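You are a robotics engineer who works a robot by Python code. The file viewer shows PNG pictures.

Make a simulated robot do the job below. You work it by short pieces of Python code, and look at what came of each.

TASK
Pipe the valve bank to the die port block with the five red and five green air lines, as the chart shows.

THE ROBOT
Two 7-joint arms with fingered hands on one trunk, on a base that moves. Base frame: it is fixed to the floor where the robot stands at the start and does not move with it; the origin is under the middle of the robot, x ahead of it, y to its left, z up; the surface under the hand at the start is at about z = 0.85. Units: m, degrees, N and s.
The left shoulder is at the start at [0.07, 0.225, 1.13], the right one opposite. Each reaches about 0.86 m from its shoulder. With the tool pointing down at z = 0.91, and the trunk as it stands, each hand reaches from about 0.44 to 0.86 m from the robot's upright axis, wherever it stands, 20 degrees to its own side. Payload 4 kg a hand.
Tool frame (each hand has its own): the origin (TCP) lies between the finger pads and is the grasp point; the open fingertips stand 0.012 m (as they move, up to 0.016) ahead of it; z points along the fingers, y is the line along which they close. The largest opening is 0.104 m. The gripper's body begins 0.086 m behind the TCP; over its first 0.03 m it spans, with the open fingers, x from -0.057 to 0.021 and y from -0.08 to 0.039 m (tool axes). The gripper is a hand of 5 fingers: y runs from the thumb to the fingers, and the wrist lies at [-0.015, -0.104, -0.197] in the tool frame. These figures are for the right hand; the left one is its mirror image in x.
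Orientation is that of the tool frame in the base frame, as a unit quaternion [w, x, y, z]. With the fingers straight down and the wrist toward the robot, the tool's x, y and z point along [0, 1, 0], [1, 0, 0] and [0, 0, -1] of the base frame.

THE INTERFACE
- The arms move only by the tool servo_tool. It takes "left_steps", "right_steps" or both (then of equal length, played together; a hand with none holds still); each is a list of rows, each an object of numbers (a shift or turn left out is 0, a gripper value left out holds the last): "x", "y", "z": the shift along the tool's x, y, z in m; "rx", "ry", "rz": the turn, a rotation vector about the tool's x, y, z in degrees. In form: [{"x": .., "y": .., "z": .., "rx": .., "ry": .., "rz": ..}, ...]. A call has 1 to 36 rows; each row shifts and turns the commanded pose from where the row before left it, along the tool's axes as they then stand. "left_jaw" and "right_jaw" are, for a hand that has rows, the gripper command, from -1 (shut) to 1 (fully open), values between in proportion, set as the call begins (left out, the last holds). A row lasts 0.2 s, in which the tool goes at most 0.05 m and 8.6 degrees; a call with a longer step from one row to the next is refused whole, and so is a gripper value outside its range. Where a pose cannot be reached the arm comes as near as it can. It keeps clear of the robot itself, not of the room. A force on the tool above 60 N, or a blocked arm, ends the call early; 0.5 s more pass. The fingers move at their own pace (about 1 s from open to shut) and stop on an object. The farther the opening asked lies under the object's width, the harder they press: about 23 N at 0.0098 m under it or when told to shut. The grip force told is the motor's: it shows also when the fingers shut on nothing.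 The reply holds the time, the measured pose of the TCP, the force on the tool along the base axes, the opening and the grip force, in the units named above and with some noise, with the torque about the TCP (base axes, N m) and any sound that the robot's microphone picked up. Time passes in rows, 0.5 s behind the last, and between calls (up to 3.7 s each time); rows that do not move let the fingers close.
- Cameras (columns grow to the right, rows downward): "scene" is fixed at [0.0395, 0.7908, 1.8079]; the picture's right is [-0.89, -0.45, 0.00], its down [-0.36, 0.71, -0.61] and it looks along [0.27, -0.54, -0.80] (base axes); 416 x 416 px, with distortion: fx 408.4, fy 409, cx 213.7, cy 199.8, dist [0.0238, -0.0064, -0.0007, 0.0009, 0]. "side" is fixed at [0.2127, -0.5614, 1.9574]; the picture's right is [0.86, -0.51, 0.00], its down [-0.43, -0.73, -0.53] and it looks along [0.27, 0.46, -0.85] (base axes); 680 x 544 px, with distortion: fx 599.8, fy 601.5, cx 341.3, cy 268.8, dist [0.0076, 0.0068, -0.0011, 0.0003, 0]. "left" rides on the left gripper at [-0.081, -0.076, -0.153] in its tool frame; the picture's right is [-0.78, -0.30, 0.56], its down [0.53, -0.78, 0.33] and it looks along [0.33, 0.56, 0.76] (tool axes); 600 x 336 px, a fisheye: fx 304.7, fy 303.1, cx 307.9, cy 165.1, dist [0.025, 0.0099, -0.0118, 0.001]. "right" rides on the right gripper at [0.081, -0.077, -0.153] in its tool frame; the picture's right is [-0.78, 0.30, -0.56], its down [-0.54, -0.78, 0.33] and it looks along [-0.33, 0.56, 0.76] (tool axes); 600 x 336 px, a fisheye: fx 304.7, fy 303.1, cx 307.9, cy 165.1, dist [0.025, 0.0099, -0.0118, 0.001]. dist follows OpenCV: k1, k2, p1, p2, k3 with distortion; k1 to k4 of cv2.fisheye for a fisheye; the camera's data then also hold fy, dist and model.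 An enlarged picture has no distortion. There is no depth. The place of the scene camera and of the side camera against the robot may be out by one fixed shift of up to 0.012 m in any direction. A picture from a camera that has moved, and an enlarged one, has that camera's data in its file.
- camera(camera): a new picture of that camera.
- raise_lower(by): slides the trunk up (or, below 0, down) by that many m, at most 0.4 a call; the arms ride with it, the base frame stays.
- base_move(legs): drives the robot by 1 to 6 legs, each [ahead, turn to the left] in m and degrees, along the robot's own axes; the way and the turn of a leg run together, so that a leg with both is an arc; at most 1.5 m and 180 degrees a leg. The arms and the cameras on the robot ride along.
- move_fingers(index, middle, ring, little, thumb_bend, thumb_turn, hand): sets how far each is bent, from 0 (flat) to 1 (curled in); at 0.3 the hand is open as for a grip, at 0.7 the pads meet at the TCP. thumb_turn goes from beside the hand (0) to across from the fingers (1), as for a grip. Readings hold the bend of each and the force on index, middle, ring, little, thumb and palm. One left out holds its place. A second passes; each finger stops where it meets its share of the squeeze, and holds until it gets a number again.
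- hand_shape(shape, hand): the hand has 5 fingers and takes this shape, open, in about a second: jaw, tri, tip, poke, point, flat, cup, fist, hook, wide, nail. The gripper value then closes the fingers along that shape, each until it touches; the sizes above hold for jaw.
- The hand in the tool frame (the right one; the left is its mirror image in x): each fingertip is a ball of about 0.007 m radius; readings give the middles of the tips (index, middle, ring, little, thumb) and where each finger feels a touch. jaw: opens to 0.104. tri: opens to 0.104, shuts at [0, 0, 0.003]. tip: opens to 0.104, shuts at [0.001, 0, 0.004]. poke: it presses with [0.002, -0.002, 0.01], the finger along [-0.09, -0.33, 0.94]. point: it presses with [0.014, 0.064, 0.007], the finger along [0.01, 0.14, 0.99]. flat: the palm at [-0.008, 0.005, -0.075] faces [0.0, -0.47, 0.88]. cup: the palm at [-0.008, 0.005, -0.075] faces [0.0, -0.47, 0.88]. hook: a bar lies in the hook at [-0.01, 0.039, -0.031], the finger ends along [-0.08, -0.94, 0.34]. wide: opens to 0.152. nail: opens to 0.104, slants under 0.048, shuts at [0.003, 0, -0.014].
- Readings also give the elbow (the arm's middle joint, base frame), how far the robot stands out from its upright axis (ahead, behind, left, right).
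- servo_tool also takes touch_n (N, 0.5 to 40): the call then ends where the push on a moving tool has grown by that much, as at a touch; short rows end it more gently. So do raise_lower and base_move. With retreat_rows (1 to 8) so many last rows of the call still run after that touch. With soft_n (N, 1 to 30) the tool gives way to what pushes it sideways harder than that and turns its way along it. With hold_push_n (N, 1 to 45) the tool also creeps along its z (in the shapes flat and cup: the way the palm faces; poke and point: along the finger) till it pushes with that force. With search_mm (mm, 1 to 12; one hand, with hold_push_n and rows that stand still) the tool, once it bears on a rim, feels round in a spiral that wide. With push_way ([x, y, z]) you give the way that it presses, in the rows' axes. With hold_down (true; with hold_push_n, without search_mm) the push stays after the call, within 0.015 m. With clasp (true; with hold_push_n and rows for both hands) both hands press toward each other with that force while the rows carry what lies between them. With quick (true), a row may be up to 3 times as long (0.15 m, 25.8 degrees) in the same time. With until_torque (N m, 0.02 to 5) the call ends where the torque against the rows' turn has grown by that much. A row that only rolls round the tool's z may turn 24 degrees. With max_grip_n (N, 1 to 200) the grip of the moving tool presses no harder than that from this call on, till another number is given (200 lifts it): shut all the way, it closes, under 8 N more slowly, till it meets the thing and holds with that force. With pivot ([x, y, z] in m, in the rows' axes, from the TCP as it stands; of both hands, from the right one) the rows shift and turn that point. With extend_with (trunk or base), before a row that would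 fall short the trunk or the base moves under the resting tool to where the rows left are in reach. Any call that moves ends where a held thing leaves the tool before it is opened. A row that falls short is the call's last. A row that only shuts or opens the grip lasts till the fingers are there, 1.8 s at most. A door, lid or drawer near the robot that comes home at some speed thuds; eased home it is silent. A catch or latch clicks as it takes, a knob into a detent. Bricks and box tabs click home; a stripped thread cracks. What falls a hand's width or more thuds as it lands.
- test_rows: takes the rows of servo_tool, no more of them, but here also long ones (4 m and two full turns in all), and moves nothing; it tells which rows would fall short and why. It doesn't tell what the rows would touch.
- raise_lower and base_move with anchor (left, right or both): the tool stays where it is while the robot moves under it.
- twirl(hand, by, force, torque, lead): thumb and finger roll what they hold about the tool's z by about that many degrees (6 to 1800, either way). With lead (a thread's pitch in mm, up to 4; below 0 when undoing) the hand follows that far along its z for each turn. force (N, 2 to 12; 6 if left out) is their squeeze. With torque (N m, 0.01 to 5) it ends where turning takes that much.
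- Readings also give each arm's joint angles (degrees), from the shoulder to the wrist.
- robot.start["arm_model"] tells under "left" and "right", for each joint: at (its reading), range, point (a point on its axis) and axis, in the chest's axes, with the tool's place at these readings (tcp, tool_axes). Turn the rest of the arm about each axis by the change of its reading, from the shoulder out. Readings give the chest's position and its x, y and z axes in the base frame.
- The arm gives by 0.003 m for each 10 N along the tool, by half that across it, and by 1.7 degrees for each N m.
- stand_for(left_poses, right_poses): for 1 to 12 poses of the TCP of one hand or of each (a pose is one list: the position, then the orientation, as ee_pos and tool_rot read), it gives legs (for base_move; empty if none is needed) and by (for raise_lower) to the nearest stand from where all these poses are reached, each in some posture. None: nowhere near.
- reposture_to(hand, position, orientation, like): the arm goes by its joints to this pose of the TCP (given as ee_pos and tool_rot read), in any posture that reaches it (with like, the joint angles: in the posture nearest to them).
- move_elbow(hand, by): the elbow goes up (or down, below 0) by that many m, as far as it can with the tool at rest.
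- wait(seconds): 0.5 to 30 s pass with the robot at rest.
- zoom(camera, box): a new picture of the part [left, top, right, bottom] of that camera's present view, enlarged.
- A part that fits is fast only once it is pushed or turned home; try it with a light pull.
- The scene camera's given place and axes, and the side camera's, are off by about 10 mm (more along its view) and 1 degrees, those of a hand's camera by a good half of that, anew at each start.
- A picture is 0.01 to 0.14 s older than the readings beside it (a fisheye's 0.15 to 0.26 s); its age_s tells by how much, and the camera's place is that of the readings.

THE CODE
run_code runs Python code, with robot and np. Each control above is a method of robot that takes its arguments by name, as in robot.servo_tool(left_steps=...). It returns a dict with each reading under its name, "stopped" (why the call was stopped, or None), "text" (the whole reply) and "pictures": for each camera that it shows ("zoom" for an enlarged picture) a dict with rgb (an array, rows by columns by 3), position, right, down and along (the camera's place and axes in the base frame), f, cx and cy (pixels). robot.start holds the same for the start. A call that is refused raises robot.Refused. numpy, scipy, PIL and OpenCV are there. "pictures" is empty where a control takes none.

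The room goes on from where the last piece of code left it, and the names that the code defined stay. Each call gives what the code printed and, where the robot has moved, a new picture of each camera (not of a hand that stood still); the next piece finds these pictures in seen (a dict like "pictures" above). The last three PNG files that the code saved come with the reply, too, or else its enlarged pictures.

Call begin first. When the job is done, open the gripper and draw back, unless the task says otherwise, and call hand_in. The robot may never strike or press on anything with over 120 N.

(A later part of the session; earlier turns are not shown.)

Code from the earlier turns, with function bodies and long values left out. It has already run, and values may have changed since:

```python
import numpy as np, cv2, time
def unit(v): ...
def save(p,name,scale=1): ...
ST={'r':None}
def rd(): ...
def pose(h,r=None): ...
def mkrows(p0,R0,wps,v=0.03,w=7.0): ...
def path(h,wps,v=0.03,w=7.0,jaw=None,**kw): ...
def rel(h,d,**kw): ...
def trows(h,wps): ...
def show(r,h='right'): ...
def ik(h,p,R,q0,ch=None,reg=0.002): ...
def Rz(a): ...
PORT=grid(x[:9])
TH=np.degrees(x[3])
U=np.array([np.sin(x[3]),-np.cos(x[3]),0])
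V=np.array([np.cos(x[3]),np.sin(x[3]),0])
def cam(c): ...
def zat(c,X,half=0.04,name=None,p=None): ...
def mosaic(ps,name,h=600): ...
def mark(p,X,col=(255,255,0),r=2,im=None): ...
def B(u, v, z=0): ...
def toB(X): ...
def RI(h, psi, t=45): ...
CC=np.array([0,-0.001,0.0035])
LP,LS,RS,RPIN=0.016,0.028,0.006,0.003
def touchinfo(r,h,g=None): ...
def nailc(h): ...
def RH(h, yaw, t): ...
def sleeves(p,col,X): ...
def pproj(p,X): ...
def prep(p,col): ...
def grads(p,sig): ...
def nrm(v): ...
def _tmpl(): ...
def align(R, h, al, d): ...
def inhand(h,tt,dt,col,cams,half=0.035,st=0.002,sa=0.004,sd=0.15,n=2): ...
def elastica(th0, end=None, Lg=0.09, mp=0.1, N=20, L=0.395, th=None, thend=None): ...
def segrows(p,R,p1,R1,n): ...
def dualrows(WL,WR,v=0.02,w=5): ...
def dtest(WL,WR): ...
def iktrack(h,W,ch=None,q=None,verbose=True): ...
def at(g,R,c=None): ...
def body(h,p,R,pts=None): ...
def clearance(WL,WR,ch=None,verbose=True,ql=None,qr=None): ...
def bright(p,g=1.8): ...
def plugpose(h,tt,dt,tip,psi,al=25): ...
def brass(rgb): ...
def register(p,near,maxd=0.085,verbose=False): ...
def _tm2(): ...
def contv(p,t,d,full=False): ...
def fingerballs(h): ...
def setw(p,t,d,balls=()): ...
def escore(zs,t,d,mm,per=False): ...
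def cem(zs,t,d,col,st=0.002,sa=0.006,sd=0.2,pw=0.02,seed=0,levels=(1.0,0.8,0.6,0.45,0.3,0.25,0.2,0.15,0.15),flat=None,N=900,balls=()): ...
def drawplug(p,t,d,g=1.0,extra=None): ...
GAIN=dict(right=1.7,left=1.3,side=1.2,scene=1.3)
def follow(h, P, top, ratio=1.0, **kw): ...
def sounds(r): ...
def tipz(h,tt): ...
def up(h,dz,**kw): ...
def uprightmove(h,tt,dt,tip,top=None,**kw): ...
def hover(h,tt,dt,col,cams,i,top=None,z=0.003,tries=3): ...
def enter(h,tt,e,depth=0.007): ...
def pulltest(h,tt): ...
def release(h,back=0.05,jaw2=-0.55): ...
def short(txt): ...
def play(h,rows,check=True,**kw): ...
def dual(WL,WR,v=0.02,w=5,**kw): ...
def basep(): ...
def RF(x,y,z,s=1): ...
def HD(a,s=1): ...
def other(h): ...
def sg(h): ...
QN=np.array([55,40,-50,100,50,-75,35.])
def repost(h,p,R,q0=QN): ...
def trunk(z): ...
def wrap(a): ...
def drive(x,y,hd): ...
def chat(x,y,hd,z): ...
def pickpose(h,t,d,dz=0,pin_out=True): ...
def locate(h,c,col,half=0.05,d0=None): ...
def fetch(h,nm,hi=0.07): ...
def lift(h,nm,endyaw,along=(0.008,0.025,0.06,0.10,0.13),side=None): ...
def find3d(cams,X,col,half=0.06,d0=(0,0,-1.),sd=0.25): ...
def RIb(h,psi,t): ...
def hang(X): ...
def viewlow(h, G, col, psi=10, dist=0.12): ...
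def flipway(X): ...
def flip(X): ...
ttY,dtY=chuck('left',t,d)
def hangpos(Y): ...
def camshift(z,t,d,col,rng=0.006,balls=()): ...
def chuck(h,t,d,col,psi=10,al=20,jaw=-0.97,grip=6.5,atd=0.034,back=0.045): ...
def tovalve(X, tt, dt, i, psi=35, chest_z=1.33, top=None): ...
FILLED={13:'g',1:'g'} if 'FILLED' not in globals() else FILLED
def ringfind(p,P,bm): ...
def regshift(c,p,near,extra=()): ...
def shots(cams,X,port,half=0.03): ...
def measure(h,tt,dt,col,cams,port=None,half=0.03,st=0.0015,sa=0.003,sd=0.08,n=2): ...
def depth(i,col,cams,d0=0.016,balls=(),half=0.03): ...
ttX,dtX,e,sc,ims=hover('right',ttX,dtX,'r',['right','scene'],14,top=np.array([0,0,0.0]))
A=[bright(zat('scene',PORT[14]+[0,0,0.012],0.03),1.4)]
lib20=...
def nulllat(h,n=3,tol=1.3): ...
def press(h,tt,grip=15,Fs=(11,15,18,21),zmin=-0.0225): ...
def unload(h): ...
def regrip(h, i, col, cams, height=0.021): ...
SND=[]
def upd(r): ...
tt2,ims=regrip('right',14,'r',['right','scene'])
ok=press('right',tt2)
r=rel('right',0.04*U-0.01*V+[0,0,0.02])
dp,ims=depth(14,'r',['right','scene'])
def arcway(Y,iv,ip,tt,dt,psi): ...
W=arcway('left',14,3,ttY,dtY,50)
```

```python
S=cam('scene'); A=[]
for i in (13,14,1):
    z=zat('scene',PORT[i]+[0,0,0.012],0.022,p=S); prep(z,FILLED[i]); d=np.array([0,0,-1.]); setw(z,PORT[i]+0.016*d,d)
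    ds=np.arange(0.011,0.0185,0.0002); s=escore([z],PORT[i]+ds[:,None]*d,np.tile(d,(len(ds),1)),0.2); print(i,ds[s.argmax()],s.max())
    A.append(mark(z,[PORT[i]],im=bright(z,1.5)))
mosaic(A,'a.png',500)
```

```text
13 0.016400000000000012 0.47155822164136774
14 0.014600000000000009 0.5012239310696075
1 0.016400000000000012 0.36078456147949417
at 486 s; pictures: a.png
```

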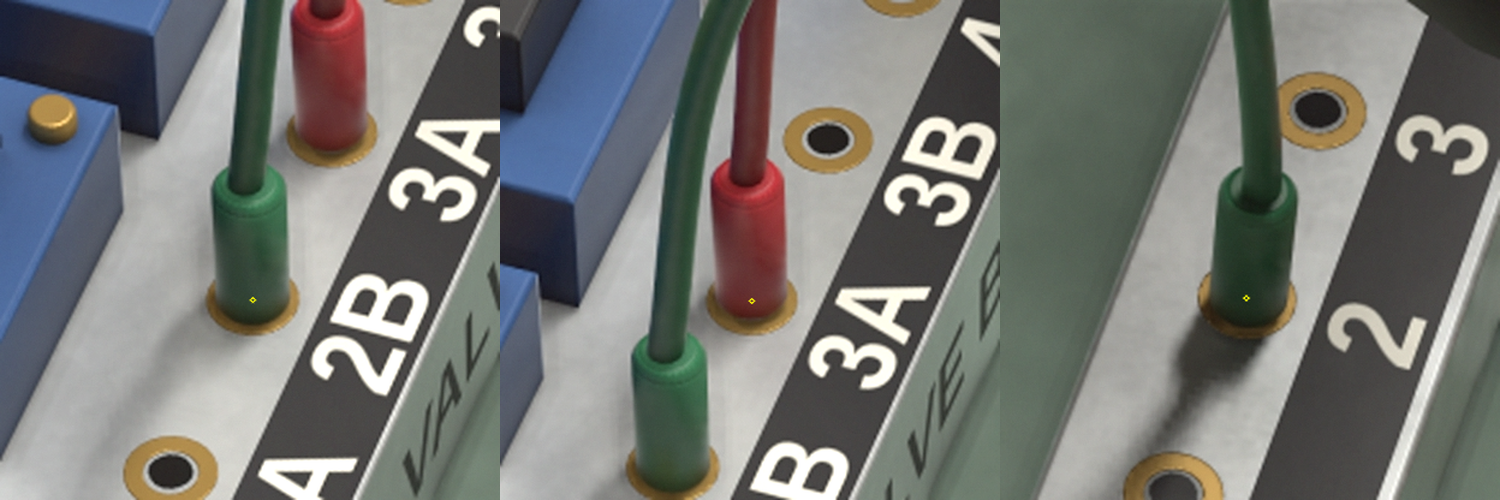

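```python
lib21=r'''
def seat(h,tt,F=18):
    for k in range(2):
        L=nulllat(h,2); z0=tipz(h,tt)
        p,R=pose(h); r=upd(robot.servo_tool(**{h+'_steps':[{}]*5},hold_push_n=F,push_way=(R.T@[0,0,-1.]).tolist()))
        print(' seat',F,'tip z %.1f -> %.1f'%(z0*1000,tipz(h,tt)*1000),r[h+'_ft_force'],sounds(r),r[h+'_finger forces'])
        if r[h+'_ft_force'][2]>F-1.5 or tipz(h,tt)<-0.0225: break
def retake(h,i,dp,psi,al=14,height=0.021):
    R=RI(h,psi,al); g=PORT[i]+[0,0,LP-dp+height]; pt=g-R@(CC+[0,-0.0005,0]); lean=unit([R[0,0],R[1,0],0])*(-1 if h=='right' else 1)
    path(h,[(pt+0.05*lean+[0,0,0.02],R)],v=0.012,jaw=-0.55); path(h,[(pt+[0,0,0.016],R)],v=0.008,touch_n=4)
    upd(robot.servo_tool(**{h+'_steps':[{}]*2,h+'_jaw':-0.72})); path(h,[(pt,R)],v=0.004,touch_n=4); rd(); rd()
    s,used=regshift(h,cam(h),PORT[i])
    if np.linalg.norm(pose(h)[0]+s-pt)>0.0008: path(h,[(pt-s,R)]); rd()
    touchinfo(ST['r'],h); p,R=pose(h); return R.T@(PORT[i]-[0,0,dp]-p)
def quickdepth(c,i,col=None):
    z=zat(c,PORT[i]+[0,0,0.012],0.024)
    if c in('left','right'): s,u=regshift(c,cam(c),PORT[i]); z['position']=z['position']+s
    prep(z,col or FILLED[i]); d=np.array([0,0,-1.]); setw(z,PORT[i]+0.016*d,d)
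    ds=np.arange(0.009,0.0185,0.0002); s=escore([z],PORT[i]+ds[:,None]*d,np.tile(d,(len(ds),1)),0.2); print('depth port',i,c,'%.1f mm score %.2f'%(ds[s.argmax()]*1000,s.max()))
    return ds[s.argmax()],drawplug(z,PORT[i]+ds[s.argmax()]*d,d,GAIN[c])
'''
open('lib21.py','w').write(lib21); exec(lib21)
tt2=retake('right',14,0.0147,35)
r=upd(robot.servo_tool(right_steps=[{}]*6,right_jaw=-1,max_grip_n=15)); touchinfo(r,'right')
seat('right',tt2); unload('right'); release('right'); r=rel('right',0.04*U-0.01*V+[0,0,0.02]); rd()
dp,im=quickdepth('scene',14); save(im,'a.png'); print(SND)
```

```text
w 0.0138 gf 0.1 
  w 0.0001 gf 15.0  idx f=2.2 c=[9.2 3.4 3.7] n=[-2.4 -0.6 -1.1]; mid f=7.4 c=[-10.4   7.8   4. ] n=[ 4.5 -2.5  6.3]; thb f=14.2 c=[ 0.4 -8.9  3.1] n=[-1.   5.2 -0.1];
 seat 18 tip z -16.4 -> -17.9 [-2.5, -2.0, 16.6] [] [7.4, 17.2, 0.0, 0.0, 17.9, 0.0]
  w 0.0105 gf 0.2 
  w 0.0218 gf 0.0 
  w 0.0218 gf 0.1 
depth port 14 scene 16.2 mm score 0.49
[(470.5, 'heard: snap')]
at 513 s; pictures: scene, right, side, a.png
```

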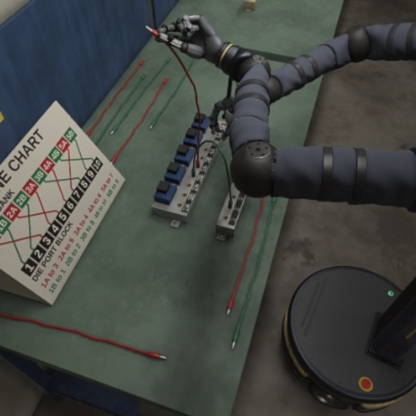

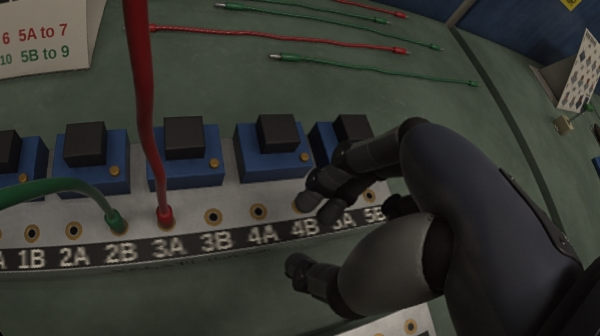

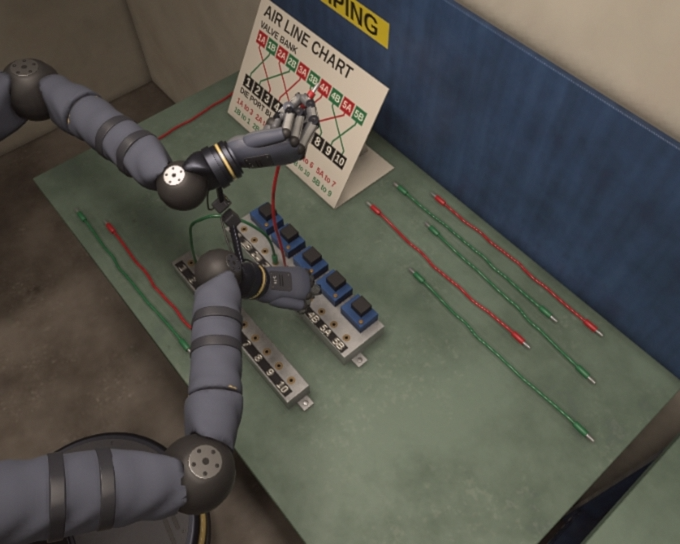

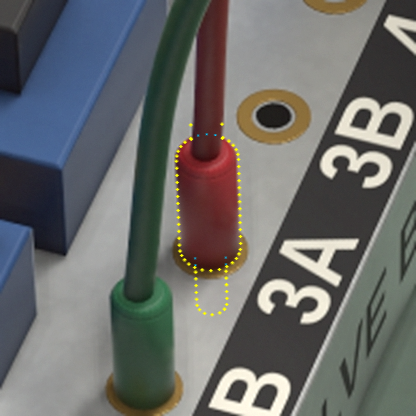

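```python
b,a=basep()
for cz in (1.38,1.44):
    ch=chat(b[0],b[1],a,cz); print(cz)
    for psi in (40,):
        iktrack('left',arcway('left',14,3,ttY,dtY,psi),ch)
    for cand in [(0.29,0.0,0.95,25,35),(0.29,-0.02,0.95,10,20),(0.30,0.02,0.95,30,45)]:
        iktrack('right',[(B(*cand[:3]),RI('right',*cand[3:]))],ch)
```

```text
1.38
   l [ 77  17 -85  92  -9 -96   3] e 0.00 elb [0.18 0.31 1.31] wr [0.29 0.01 1.31]
   l [  43   -4  -37   98  -42 -115  -11] e 0.00 elb [0.1  0.19 1.15] wr [0.26 0.01 1.35]
   l [  21  -22  -24  115  -54 -115   12] e 0.00 elb [-0.   0.1  1.1] wr [0.19 0.03 1.34]
   l [ -3 -22 -23 121 -48 -92  46] e 0.00 elb [-0.13  0.1   1.08] wr [0.13 0.05 1.24]
   l [ -9 -19 -18 111 -44 -71  67] e 0.00 elb [-0.16  0.11  1.07] wr [0.14 0.05 1.14]
   l [ -2 -18 -14 103 -41 -69  68] e 0.00 elb [-0.12  0.12  1.07] wr [0.18 0.06 1.13]
   r [ 42  42 -79 100   8 -42 111] e 0.00 elb [ 0.05 -0.43  1.19] wr [ 0.21 -0.18  1.1 ]
   r [ 54  43 -89 102  21 -46  91] e 0.00 elb [ 0.08 -0.43  1.23] wr [ 0.22 -0.18  1.13]
   r [ 33  41 -68  96   1 -33 118] e 0.00 elb [ 0.02 -0.43  1.17] wr [ 0.22 -0.2   1.08]
1.44
   l [ 71  17 -88  88 -14 -94   8] e 0.00 elb [0.18 0.3  1.34] wr [0.29 0.01 1.31]
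   l [  42    4  -47   96  -32 -115    3] e 0.00 elb [0.1  0.23 1.2 ] wr [0.26 0.01 1.35]
   l [  19  -10  -30  112  -41 -115   27] e 0.00 elb [-0.01  0.16  1.14] wr [0.19 0.03 1.34]
   l [ -3  -9 -27 115 -40 -90  61] e 0.00 elb [-0.13  0.16  1.12] wr [0.13 0.05 1.24]
   l [ -7  -8 -24 102 -41 -69  82] e 0.00 elb [-0.15  0.17  1.11] wr [0.14 0.05 1.14]
   l [  0  -8 -21  93 -38 -66  82] e 0.00 elb [-0.11  0.17  1.11] wr [0.18 0.06 1.13]
   r [ 36  38 -77  90   1 -35 113] e 0.00 elb [ 0.04 -0.41  1.22] wr [ 0.21 -0.18  1.1 ]
   r [ 49  39 -91  93  15 -39  94] e 0.00 elb [ 0.07 -0.42  1.26] wr [ 0.22 -0.18  1.13]
   r [ 26  35 -62  85  -5 -25 115] e 0.00 elb [ 0.   -0.4   1.19] wr [ 0.22 -0.2   1.08]
at 513 s; pictures: none, as the robot has not moved
```

```python
lib22=r'''
def arcway(Y,iv,ip,tt,dt,psi):
    s=-sg(Y); uv=toB(PORT[iv])[0]; up_=toB(PORT[ip])[0]; um=(uv+up_)/2; H=lambda a: TH+s*a
    W=[at(B(uv-s*0.05,0.17,1.265),RH(Y,H(38),75)),at(B(uv-s*0.09,0.09,1.19),RH(Y,H(55),40)),at(B(um-s*0.05,-0.01,1.13),RH(Y,H(80),8)),at(B(up_-s*0.01,-0.06,1.03),RH(Y,H(90+psi*0.6),-10))]
    P=plugpose(Y,tt,dt,PORT[ip]+[0,0,0.025],psi,15)
    return W+[(P[0]-0.04*V+[0,0,0.012],P[1]),P]
def trunk_anchor(z,anchor='both'):
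    d=z-ST['r']['chest position'][2]; lo,hi=ST['r']['trunk travel left (down, up)']; d=float(np.clip(d,max(lo,-0.4),min(hi-0.002,0.4)))
    r=upd(robot.raise_lower(by=d,anchor=anchor)); print('trunk',r['stopped'],r['chest position'][2])
'''
open('lib22.py','w').write(lib22); exec(lib22)
r=path('right',[(B(0.31,0.06,0.99),RI('right',30,25)),(B(0.31,0.0,0.95),RI('right',22,35))]); show(r)
r=rel('left',[0,0,-0.01])
trunk_anchor(1.43); show(ST['r']); show(ST['r'],'left'); touchinfo(ST['r'],'left')
W=arcway('left',14,3,ttY,dtY,40); print(trows('left',W)['text'][:300]); iktrack('left',W)
```

```text
None pos [0.3468, -0.11, 0.9521] q [-0.188, 0.745, 0.597, 0.232] F [0.3, 0.6, 0.0] w 0.0219 gf 0.0 J [48.7, 49.2, -77.6, 108.2, 20.5, -43.2, 102.9] elb [0.0467, -0.4597, 1.1698]
trunk None 1.4298
None pos [0.3464, -0.1109, 0.9509] q [-0.187, 0.745, 0.597, 0.231] F [0.4, 0.1, 0.0] w 0.0219 gf 0.0 J [38.2, 41.5, -77.3, 91.4, 6.7, -31.3, 107.6] elb [0.0323, -0.4249, 1.2302]
None pos [0.5293, 0.0854, 1.2889] q [-0.24, 0.58, 0.184, 0.756] F [0.5, -0.5, -0.1] w 0.0 gf 8.9 J [73.6, 20.6, -98.2, 83.8, -34.0, -68.5, 12.5] elb [0.1723, 0.3257, 1.3376]
  w 0.0 gf 8.9  idx f=7.2 c=[-10.8   4.    3.9] n=[ 1.4  0.4 -1.5]; thb f=10.1 c=[ 3.7 -7.3  2.3] n=[-1.8  4.1 -0.1];
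every row is in reach
left fingertips at the last pose, as now bent (base frame): [[0.326, 0.082, 0.954], [0.311, 0.093, 0.948], [0.276, 0.114, 1.005], [0.265, 0.121, 1.005], [0.308, 0.083, 0.95]]
   l [ 73  24 -85  97  -4 -83   8] e 0.00 elb [0.17 0.34 1.34] wr [0.28 0.05 1.33]
   l [ 62  29 -70 107  16 -95  24] e 0.00 elb [0.14 0.37 1.3 ] wr [0.25 0.09 1.35]
   l [  44   28  -57  118   18 -102   56] e 0.00 elb [0.09 0.37 1.22] wr [0.2  0.1  1.33]
   l [  24   22  -58  116   -5 -101   93] e 0.00 elb [0.01 0.34 1.15] wr [0.14 0.07 1.23]
   l [ 17  19 -58 103 -17 -89 115] e 0.00 elb [-0.02  0.32  1.13] wr [0.14 0.05 1.14]
   l [ 21  17 -56  95 -15 -84 114] e 0.00 elb [-0.    0.31  1.13] wr [0.18 0.06 1.13]
at 517 s; pictures: scene, right, left, side
```

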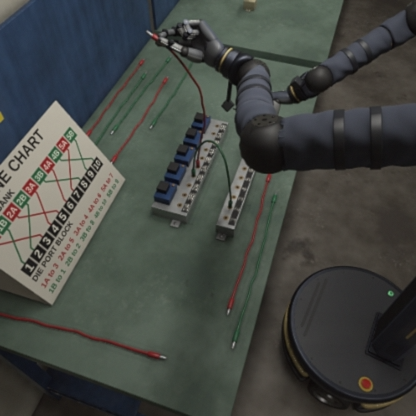

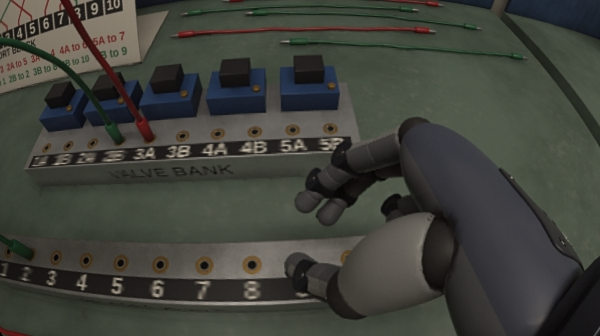

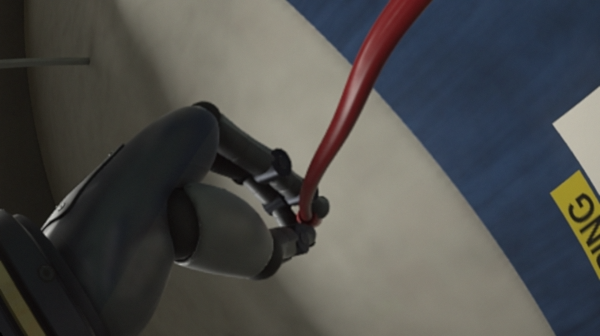

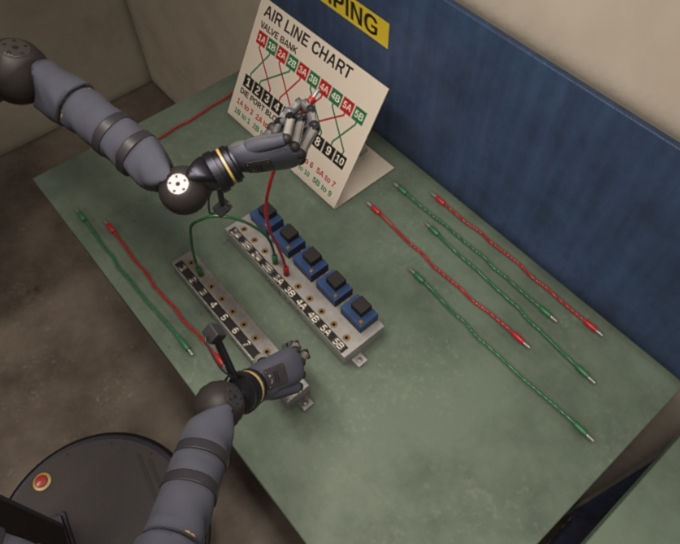

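```python
ttY,dtY,sc,ims=measure('left',ttY,dtY,'r',['left','side','scene'],None,st=0.0025,sd=0.2,n=3); mosaic(ims,'b.png',350)
W=arcway('left',14,3,ttY,dtY,40)
r=path('left',W[:3],v=0.015,w=4); touchinfo(r,'left'); show(r,'left')
if not r['stopped']:
    r=path('left',W[3:],v=0.012,w=4); rd(); r=rd(); touchinfo(r,'left'); show(r,'left')
    ttY,dtY,sc,ims=measure('left',ttY,dtY,'r',['left','right','side'],PORT[3],st=0.002,sd=0.2,n=3); mosaic(ims,'a.png',450)
```

```text
inhand tip [ 8.7 13.3 35.2] alpha 18.3 beta 17.7 [0.32 0.64 0.73]
  w 0.0 gf 9.1  idx f=7.6 c=[-10.8   4.    3.9] n=[ 1.4  0.2 -0.7]; thb f=9.7 c=[ 3.7 -7.3  2.3] n=[-1.5  5.4  0.6];
None pos [0.3009, 0.1125, 1.1352] q [-0.053, 0.707, 0.704, 0.051] F [0.3, 1.2, 0.2] w 0.0 gf 9.1 J [43.6, 27.9, -56.2, 117.8, 17.6, -102.9, 55.2] elb [0.0868, 0.3662, 1.2235]
  w 0.0 gf 8.8  idx f=7.0 c=[-10.8   4.    3.9] n=[ 1.6  0.2 -1.5]; thb f=10.0 c=[ 3.7 -7.3  2.3] n=[-0.8  4.  -0.6];
None pos [0.3129, 0.0832, 0.9514] q [0.092, 0.321, 0.921, -0.198] F [0.5, 0.1, 0.1] w 0.0 gf 8.8 J [21.1, 17.1, -44.9, 94.1, 5.9, -83.3, 101.6] elb [-0.0023, 0.3115, 1.1407]
  reg left [4, 6, 7] [-1.6 -0.7  0.1]
  reg right [2, 3, 4, 5, 6, 7] [ 0.3 -1.3 -0.3]
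inhand tip [ 7.2 11.7 34.3] alpha 19.1 beta 18.9 [0.68 0.58 0.62]
  tip-port u,v,z mm [ 1.46  0.63 24.42] tilt u,v deg [-1.4  0.3]
at 529 s; pictures: scene, left, side, b.png, a.png
```

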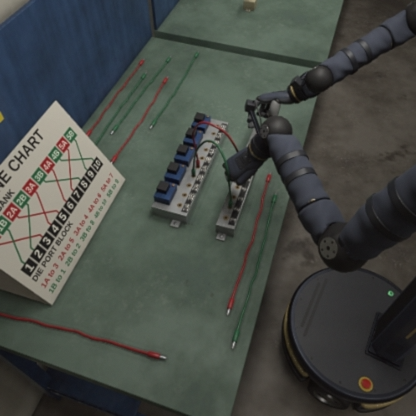

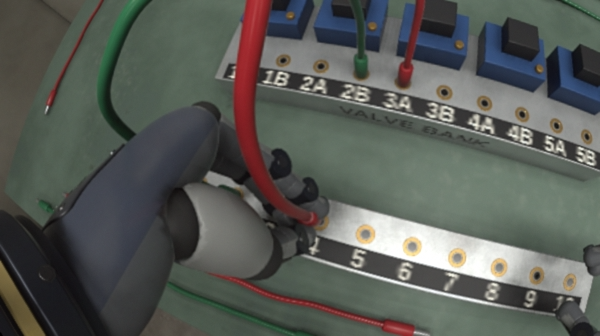

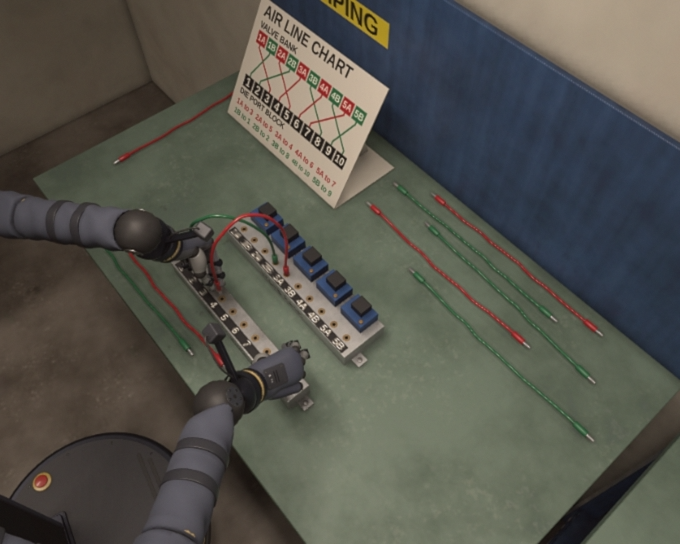

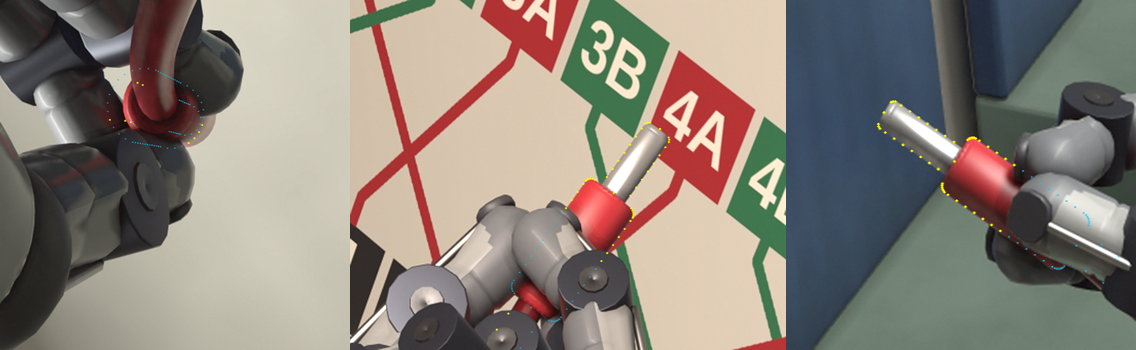

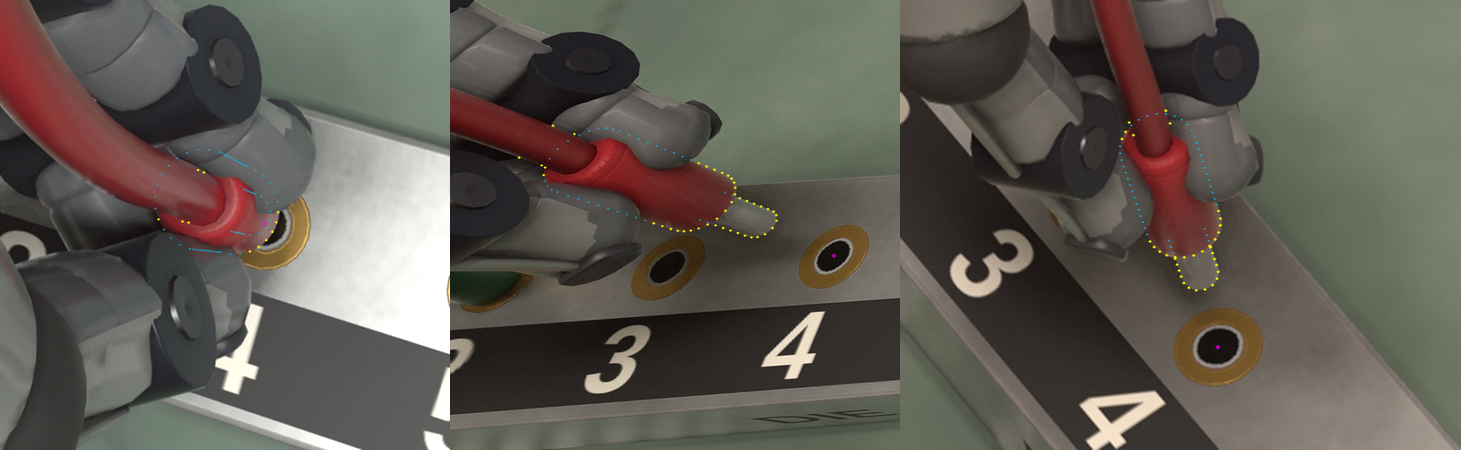

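```python
lib23=r'''
def enter(h,tt,e,depth=0.008):
    p,R=pose(h)
    if np.hypot(*e[:2])>0.0003: path(h,[(p-[e[0],e[1],0],R)])
    r=up(h,-(e[2]+depth),v=0.001,touch_n=4,rest=1); z=tipz(h,tt)
    if z>-0.006 and z<-0.002 and not r['stopped']: r=up(h,-(0.008+z),v=0.001,touch_n=4,rest=1); z=tipz(h,tt)
    print('enter: tip z %.1f'%(z*1000),r[h+'_ft_force']); touchinfo(r,h)
    return z<-0.0045
def shot(c,i,half=0.028): return bright(zat(c,PORT[i]+[0,0,0.012],half),GAIN[c])
def plugin(h,tt,dt,col,cams,i,top=None):
    tt,dt,e,sc,ims=hover(h,tt,dt,col,cams,i,top=top); mosaic(ims,'a.png',400)
    assert np.hypot(*e[:2])<0.0016 and e[2]>0,'not aligned'
    if top is not None: rel(other(h),[0,0,-0.012])
    ok=enter(h,tt,e); A=[shot(c,i) for c in cams[1:]]; mosaic(A,'b.png',350)
    assert ok,'not entered'
    n=len(SND); press(h,tt); ok=len(SND)>n
    if ok: seat(h,tt)
    mosaic(A+[shot(c,i) for c in cams[1:]],'b.png',350); print('snap' if ok else 'NO SNAP',SND[n:])
    return ok,tt
'''
open('lib23.py','w').write(lib23); exec(lib23)
ok,ttY=plugin('left',ttY,dtY,'r',['left','right','side'],3)
```

```text
reg left [4, 6, 7] [-1.   0.4 -0.3]
  reg right [3, 4, 5, 6, 7] [ 0.3 -1.3 -0.5]
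inhand tip [ 7.4 13.6 34.7] alpha 19.0 beta 19.8 [0.37 0.67 0.6 ]
  tip-port u,v,z mm [0.26 0.92 2.84] tilt u,v deg [-0.5  0.9]
STOP: stopped in row 12 (left hand): the force on the tool changed by as much as was asked; the commanded pose now l
enter: tip z -5.6 [-1.4, 0.6, 1.2]
  w 0.0 gf 9.4  idx f=7.3 c=[-10.8   4.    3.9] n=[ 1.7  0.2 -1. ]; thb f=10.3 c=[ 3.7 -7.3  2.3] n=[-1.2  4.4 -0.8];
  w 0.0 gf 10.5  idx f=9.7 c=[-10.7   2.1   4.2] n=[ 0.5  0.1 -3.2]; thb f=13.9 c=[ 4.1 -7.8  2.4] n=[-2.3  4.3 -0.8];
 push 11 lat [-1.   0.2] tip z -9.7 [-0.9, 0.7, 7.0] None [] [11.6, 0.0, 0.0, 0.0, 17.1, 0.0]
 push 15 lat [-0.1  0.4] tip z -13.0 [-1.2, 1.2, 12.6] None [] [12.8, 0.0, 0.0, 0.1, 18.5, 0.0]
 push 18 lat [-0.8  0.6] tip z -17.4 [0.7, -1.0, 10.3] None ['heard: snap'] [14.1, 0.0, 0.0, 0.0, 18.3, 0.1]
 seat 18 tip z -17.6 -> -18.1 [-0.3, 0.7, 16.2] [] [14.7, 0.1, 0.0, 0.0, 19.2, 0.1]
 seat 18 tip z -18.4 -> -20.3 [-0.5, 0.5, 16.9] [] [15.4, 0.1, 0.0, 0.0, 19.2, 0.1]
snap [(546.3, 'heard: snap')]
at 550 s; pictures: scene, left, side, a.png, b.png
```

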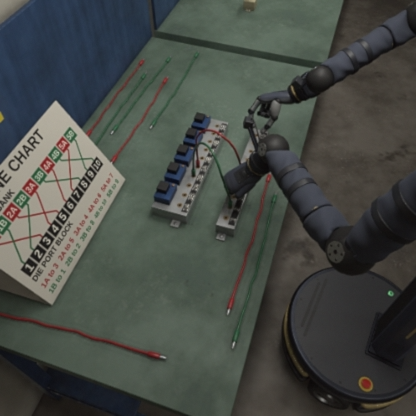

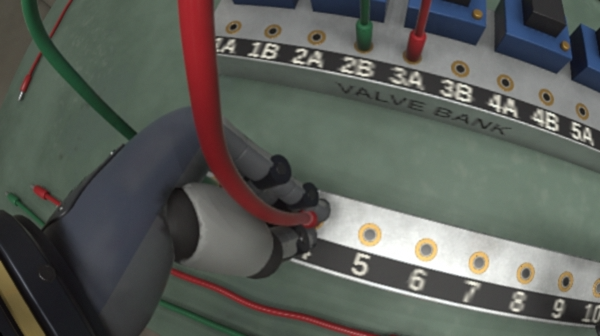

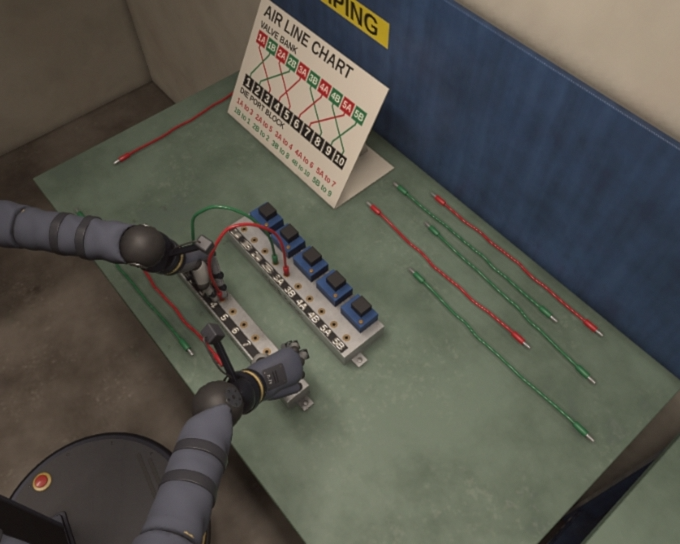

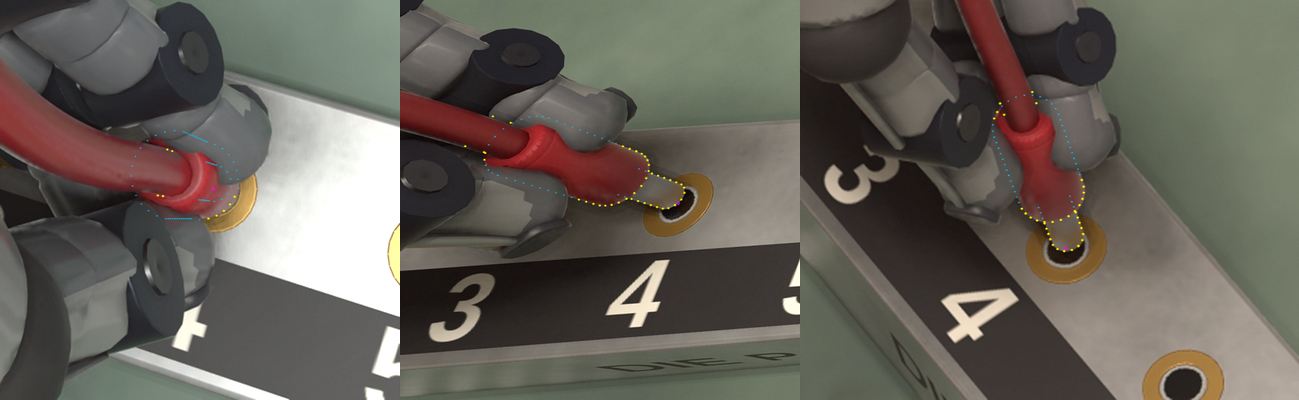

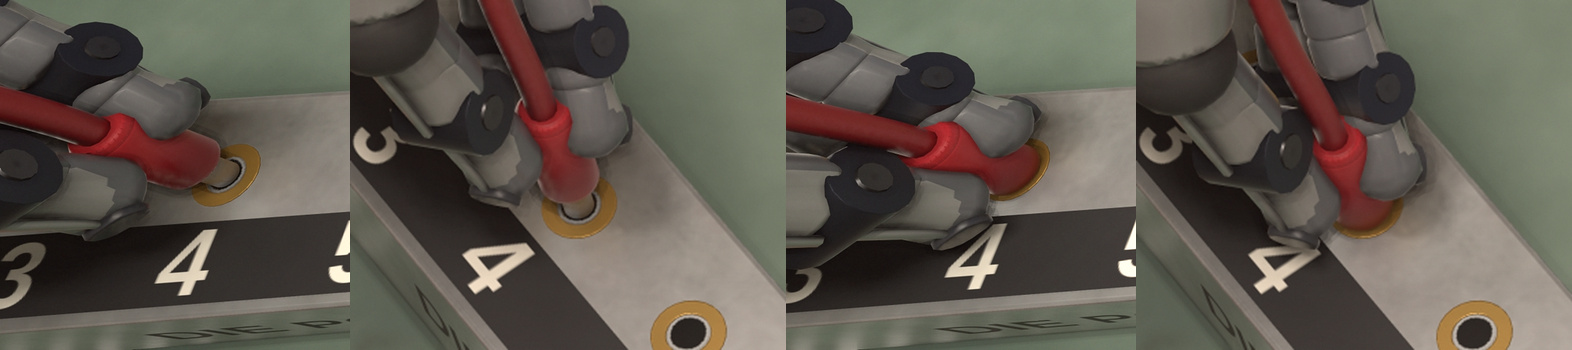

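```python
def finish_port(Y,tt,i,col,cams):
    pulltest(Y,tt); release(Y,back=0.028); FILLED[i]=col
    r=rel(Y,-0.07*V+[0,0,0.02],v=0.012,touch_n=4); r=rel(Y,[0,0,0.16],v=0.025); rd()
    mosaic([quickdepth(c,i)[1] for c in cams],'a.png',350)
finish_port('left',ttY,3,'r',['right','side'])
mosaic([zat('side',B(0.1,0.07,0.98),0.15),zat('scene',B(0.1,0.07,0.98),0.15)],'b.png',450)
```

```text
pull: Fz -5.3 tip z -18.8 []
  w 0.0099 gf 0.1  idx f=1.2 c=[-8.7 12.3  3.8] n=[ 1.9 -5.   2.2];
  w 0.0239 gf 0.0 
  w 0.0239 gf 0.1 
depth port 3 right 18.2 mm score 0.24
depth port 3 side 15.4 mm score 0.24
at 568 s; pictures: scene, left, side, a.png, b.png
```

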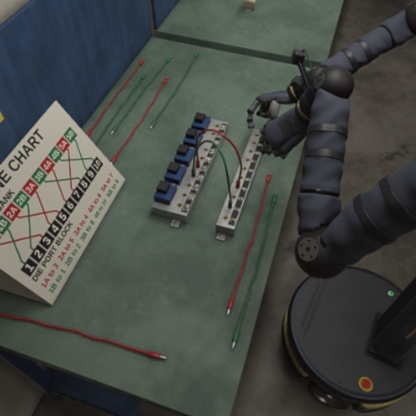

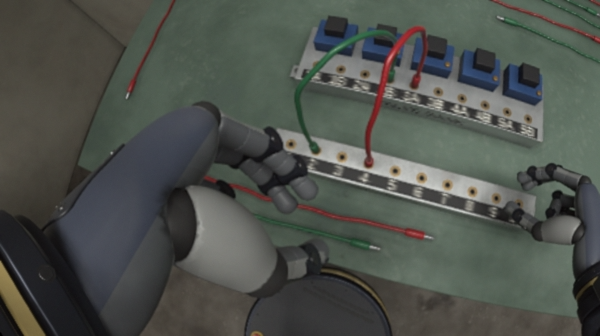

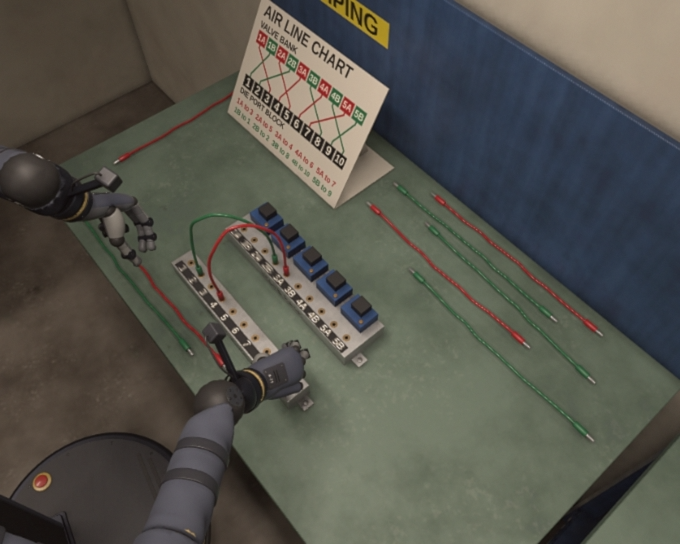

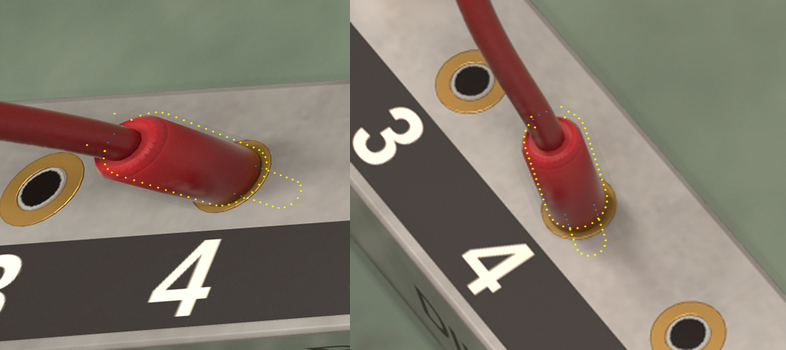

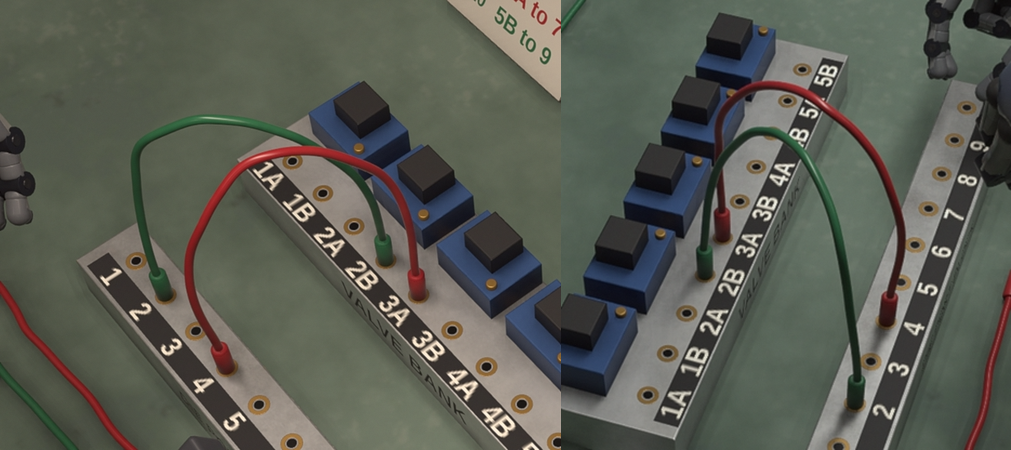

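```python
dp,ims=depth(3,'r',['right','side','scene']); mosaic(ims,'a.png',350)
lib24=r'''
def park(X):
    # X will pick next (tool down); the other hand waits high and level
    Y=other(X); s=sg(X); cz=ST['r']['chest position'][2]
    for h in(X,Y):
        p,R=pose(h)
        if p[2]<1.14: path(h,[(np.r_[p[:2],1.14],R)],v=0.025)
    for h,P in((X,(RF(0.52,-0.28,cz-0.17,s),RIb(X,0,5))),(Y,(RF(0.56,0.27,cz+0.04,s),RH(Y,HD(35,s),65)))):
        q0=QN if h==X else np.array([85,45,-70,105,30,-65,0.])
        q,e=ik(h,*P,q0)
        try: path(h,[P],v=0.035,w=7)
        except Exception as ex: print('park by joints',h)
        if np.abs(np.array(ST['r'][h+'_joint angles'])-q).max()>30: repost(h,*P,q0)
        print('park',h,ST['r'][h+'_joint angles'])
'''
open('lib24.py','w').write(lib24); exec(lib24)
park('right')
def evalstand(X,iv,ip,st,psiP=40,czv=1.32,czp=1.43):
    Y=other(X); s=sg(X); dtx=unit([-0.25*s,0,0.97]); dty=dtx*[-1,1,1]
    P=plugpose(X,CC+0.034*dtx,dtx,PORT[iv]-[0,0,0.016],35,17); top=(P[0]+Rz(st[2])@np.array([0.085,0.03*s,0.38]),RH(Y,st[2]+35*s,105))
    f=lambda o:'%s %.1f'%(np.round(o[0]).astype(int),o[1])
    a=iktrack(X,[P],chat(*st,czv),np.array([55,0,-68,65,14,-74,92.]),False)[0]; b=iktrack(Y,[top],chat(*st,czv),np.array([80,20,-90,90,-20,-75,5.]),False)[0]
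    W=iktrack(Y,arcway(Y,iv,ip,CC+0.034*dty,dty,psiP),chat(*st,czp),b[0],False)
    print(st,'V',f(a),'top',f(b),'arc',f(W[2]),'P',f(W[-1]))
for iv,ip in ((15,7),(16,5),(17,9),(18,6),(19,8)):
    print(iv,ip)
    for st in [(-0.18,-0.08,5),(-0.16,-0.16,10),(-0.14,-0.24,10)]: evalstand('right',iv,ip,st,40 if ip in(7,5,9) else 60)
```

```text
reg right [2, 0, 4, 5, 6, 7] [-0.4 -1.2 -0.1]
port 3 tip-port mm [ -1.27   0.39 -16.79] tilt [-2.2  2. ] [0.45 0.5  0.52]
repost right None [54.2, 64.4, -41.8, 119.5, 60.4, -80.9, 46.8]
park right [54.2, 64.4, -41.8, 119.5, 60.4, -80.9, 46.8]
park left [115.1, 65.8, -89.5, 127.3, 50.5, -66.1, -7.8]
15 7
(-0.18, -0.08, 5) V [ 53  -2 -69  59  10 -73  97] 0.0 top [ 84  23 -93  90 -21 -67   2] 0.0 arc [  49   22  -63  113   19 -101   57] 0.0 P [ 31   0 -65  78 -12 -90 111] 0.0
(-0.16, -0.16, 10) V [ 54  -8 -70  52   8 -76 102] 0.0 top [ 84  27 -93  93 -22 -66   2] 0.0 arc [ 54  33 -69 118  27 -92  58] 0.0 P [ 33  11 -70  87  -5 -88 111] 0.0
(-0.14, -0.24, 10) V [ 63 -23 -90  31  27 -67 111] 0.6 top [ 83  40 -92 100 -24 -59   5] 0.0 arc [ 63  51 -79 124  34 -80  61] 0.0 P [ 37  26 -77  97   3 -85 117] 0.0
16 5
(-0.18, -0.08, 5) V [ 52   4 -68  65  11 -73  96] 0.0 top [ 84  17 -92  86 -21 -68   1] 0.0 arc [  45   23  -58  116   17 -101   53] 0.0 P [ 24  11 -57  90 -13 -88 105] 0.0
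(-0.16, -0.16, 10) V [ 52  -1 -69  60   9 -77 101] 0.0 top [ 83  21 -93  90 -21 -68   1] 0.0 arc [ 50  35 -64 120  26 -92  54] 0.0 P [ 27  21 -63  96  -6 -84 106] 0.0
(-0.14, -0.24, 10) V [ 56 -17 -71  42   8 -73 104] 0.0 top [ 83  34 -93  98 -23 -63   3] 0.0 arc [ 60  54 -75 124  35 -78  58] 0.0 P [ 34  37 -72 102   4 -79 114] 0.0
17 9
(-0.18, -0.08, 5) V [ 51   9 -67  69  13 -73  94] 0.0 top [ 83  10 -92  80 -20 -69   1] 0.0 arc [  45    6  -60  103    9 -104   52] 0.0 P [ 32 -14 -61  61 -18 -86 111] 0.0
(-0.16, -0.16, 10) V [ 51   5 -68  67  10 -78 100] 0.0 top [ 83  15 -92  86 -21 -70   0] 0.0 arc [  48   16  -63  111   17 -100   53] 0.0 P [ 30  -4 -65  75 -14 -88 108] 0.0
(-0.14, -0.24, 10) V [ 54  -9 -70  53   8 -77 103] 0.0 top [ 83  29 -93  95 -22 -66   2] 0.0 arc [ 54  35 -69 120  27 -92  59] 0.0 P [ 32  12 -71  89  -5 -89 112] 0.0
18 6
(-0.18, -0.08, 5) V [ 51  15 -66  72  14 -71  92] 0.0 top [ 83   4 -92  73 -20 -68   1] 0.0 arc [  42   11  -55  109    8 -105   48] 0.0 P [ 24  -6 -51  75 -25 -98 116] 0.0
(-0.16, -0.16, 10) V [ 50  11 -67  72  11 -77  98] 0.0 top [ 83   9 -92  81 -20 -71   0] 0.0 arc [  44   21  -58  115   17 -100   48] 0.0 P [ 23   4 -54  84 -19 -97 113] 0.0
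(-0.14, -0.24, 10) V [ 52  -2 -69  61   8 -78 102] 0.0 top [ 83  23 -93  92 -21 -69   1] 0.0 arc [ 50  40 -64 122  28 -90  55] 0.0 P [ 26  20 -60  95  -7 -96 119] 0.0
19 8
(-0.18, -0.08, 5) V [ 50  20 -65  75  16 -70  90] 0.0 top [ 83  -3 -92  65 -20 -67   1] 0.0 arc [  42    1  -56  100    3 -104   48] 0.0 P [ 29 -18 -52  57 -27 -95 121] 0.0
(-0.16, -0.16, 10) V [ 49  16 -66  76  12 -76  97] 0.0 top [ 83   2 -92  75 -20 -71   0] 0.0 arc [  43   10  -58  109   10 -103   47] 0.0 P [ 25  -8 -55  72 -24 -96 116] 0.0
(-0.14, -0.24, 10) V [ 51   4 -68  68   9 -79 100] 0.0 top [ 83  17 -93  88 -21 -71   0] 0.0 arc [ 47  28 -61 118  21 -97  52] 0.0 P [ 25   7 -58  86 -15 -98 117] 0.0
at 579 s; pictures: scene, right, left, side, a.png
```

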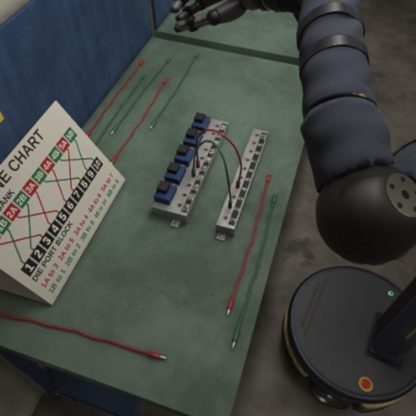

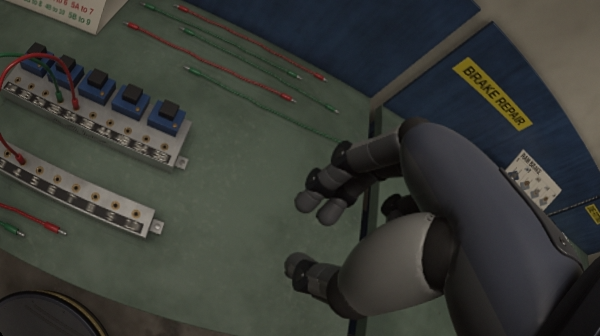

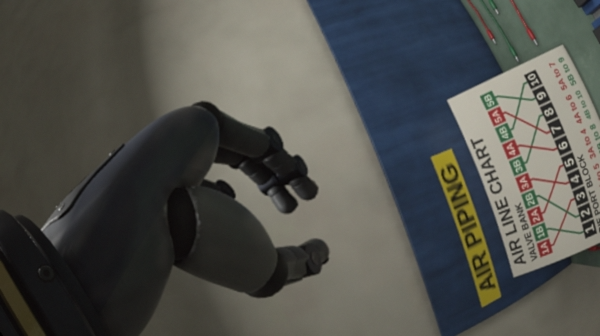

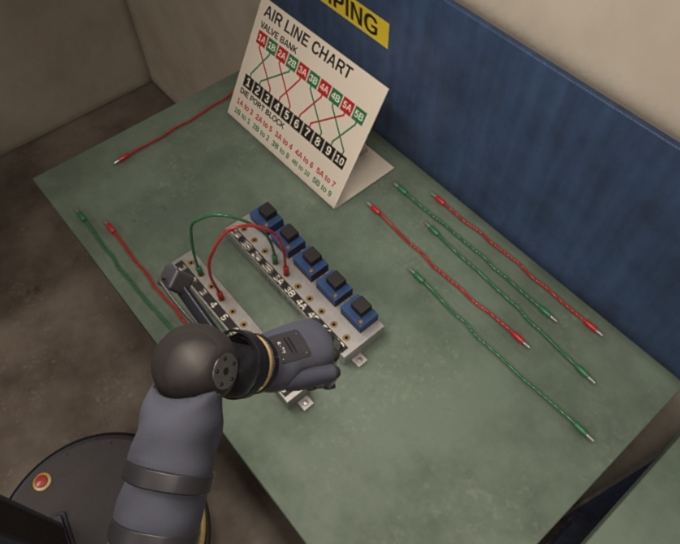

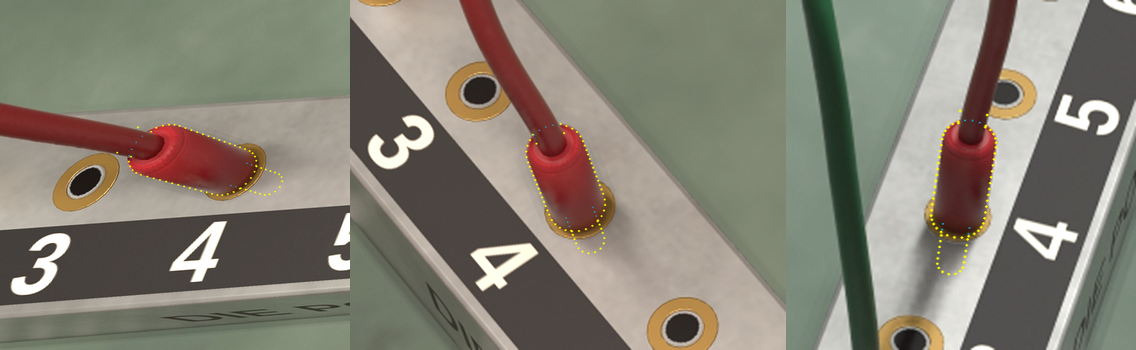

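```python
drive(0.0,-0.2,12); trunk(1.19); show(ST['r'])
ok=fetch('right','G3b'); print(ok)
a1=cam('side'); a2=cam('scene')
if ok: ok=lift('right','G3b',-45,along=(0.008,0.03,0.08,0.14,0.2)); show(ST['r'])
mosaic([a1,a2],'a.png',544)
```

```text
legs [[0.0, -45.086], [0.283, 0.0], [0.0, 57.186]]
None [-0.0047, -0.1945, 11.3] []
None pos [0.5634, -0.3737, 1.0224] q [-0.034, 0.633, 0.773, 0.029] F [1.5, 0.7, -0.1] w 0.0219 gf 0.0 J [53.2, 64.1, -40.8, 119.5, 60.1, -81.2, 46.6] elb [0.2985, -0.6621, 1.1134]
flat plug [0.7759 0.3521 0.8568] heading -80.9 [0.63]
vs side cam mm [0.  0.3 0. ]
  w 0.0268 gf 0.0  idx f=0.9 c=[  1.7  20.  -14.3] n=[ 4.3 -4.1  7.7];
  w 0.0067 gf 4.8  idx f=4.2 c=[  2.8   8.7 -12.4] n=[ 0.9 -4.2 -0.8]; thb f=4.1 c=[  3.  -13.8 -14.8] n=[0.2 6.5 1. ];
True
  w 0.0074 gf 4.6  idx f=4.6 c=[  3.5   8.5 -13.5] n=[ 0.3 -4.3 -0.4]; thb f=4.2 c=[  3.  -13.8 -14.8] n=[-0.2  7.   0.9];
None pos [0.747, -0.2904, 1.2776] q [0.606, 0.287, 0.697, -0.253] F [-0.3, 0.5, 0.0] w 0.0074 gf 4.6 J [93.3, 30.9, -72.2, 91.0, 12.7, -82.8, -16.1] elb [0.4272, -0.4989, 1.2167]
at 609 s; pictures: scene, right, left, side, pick.png, a.png
```

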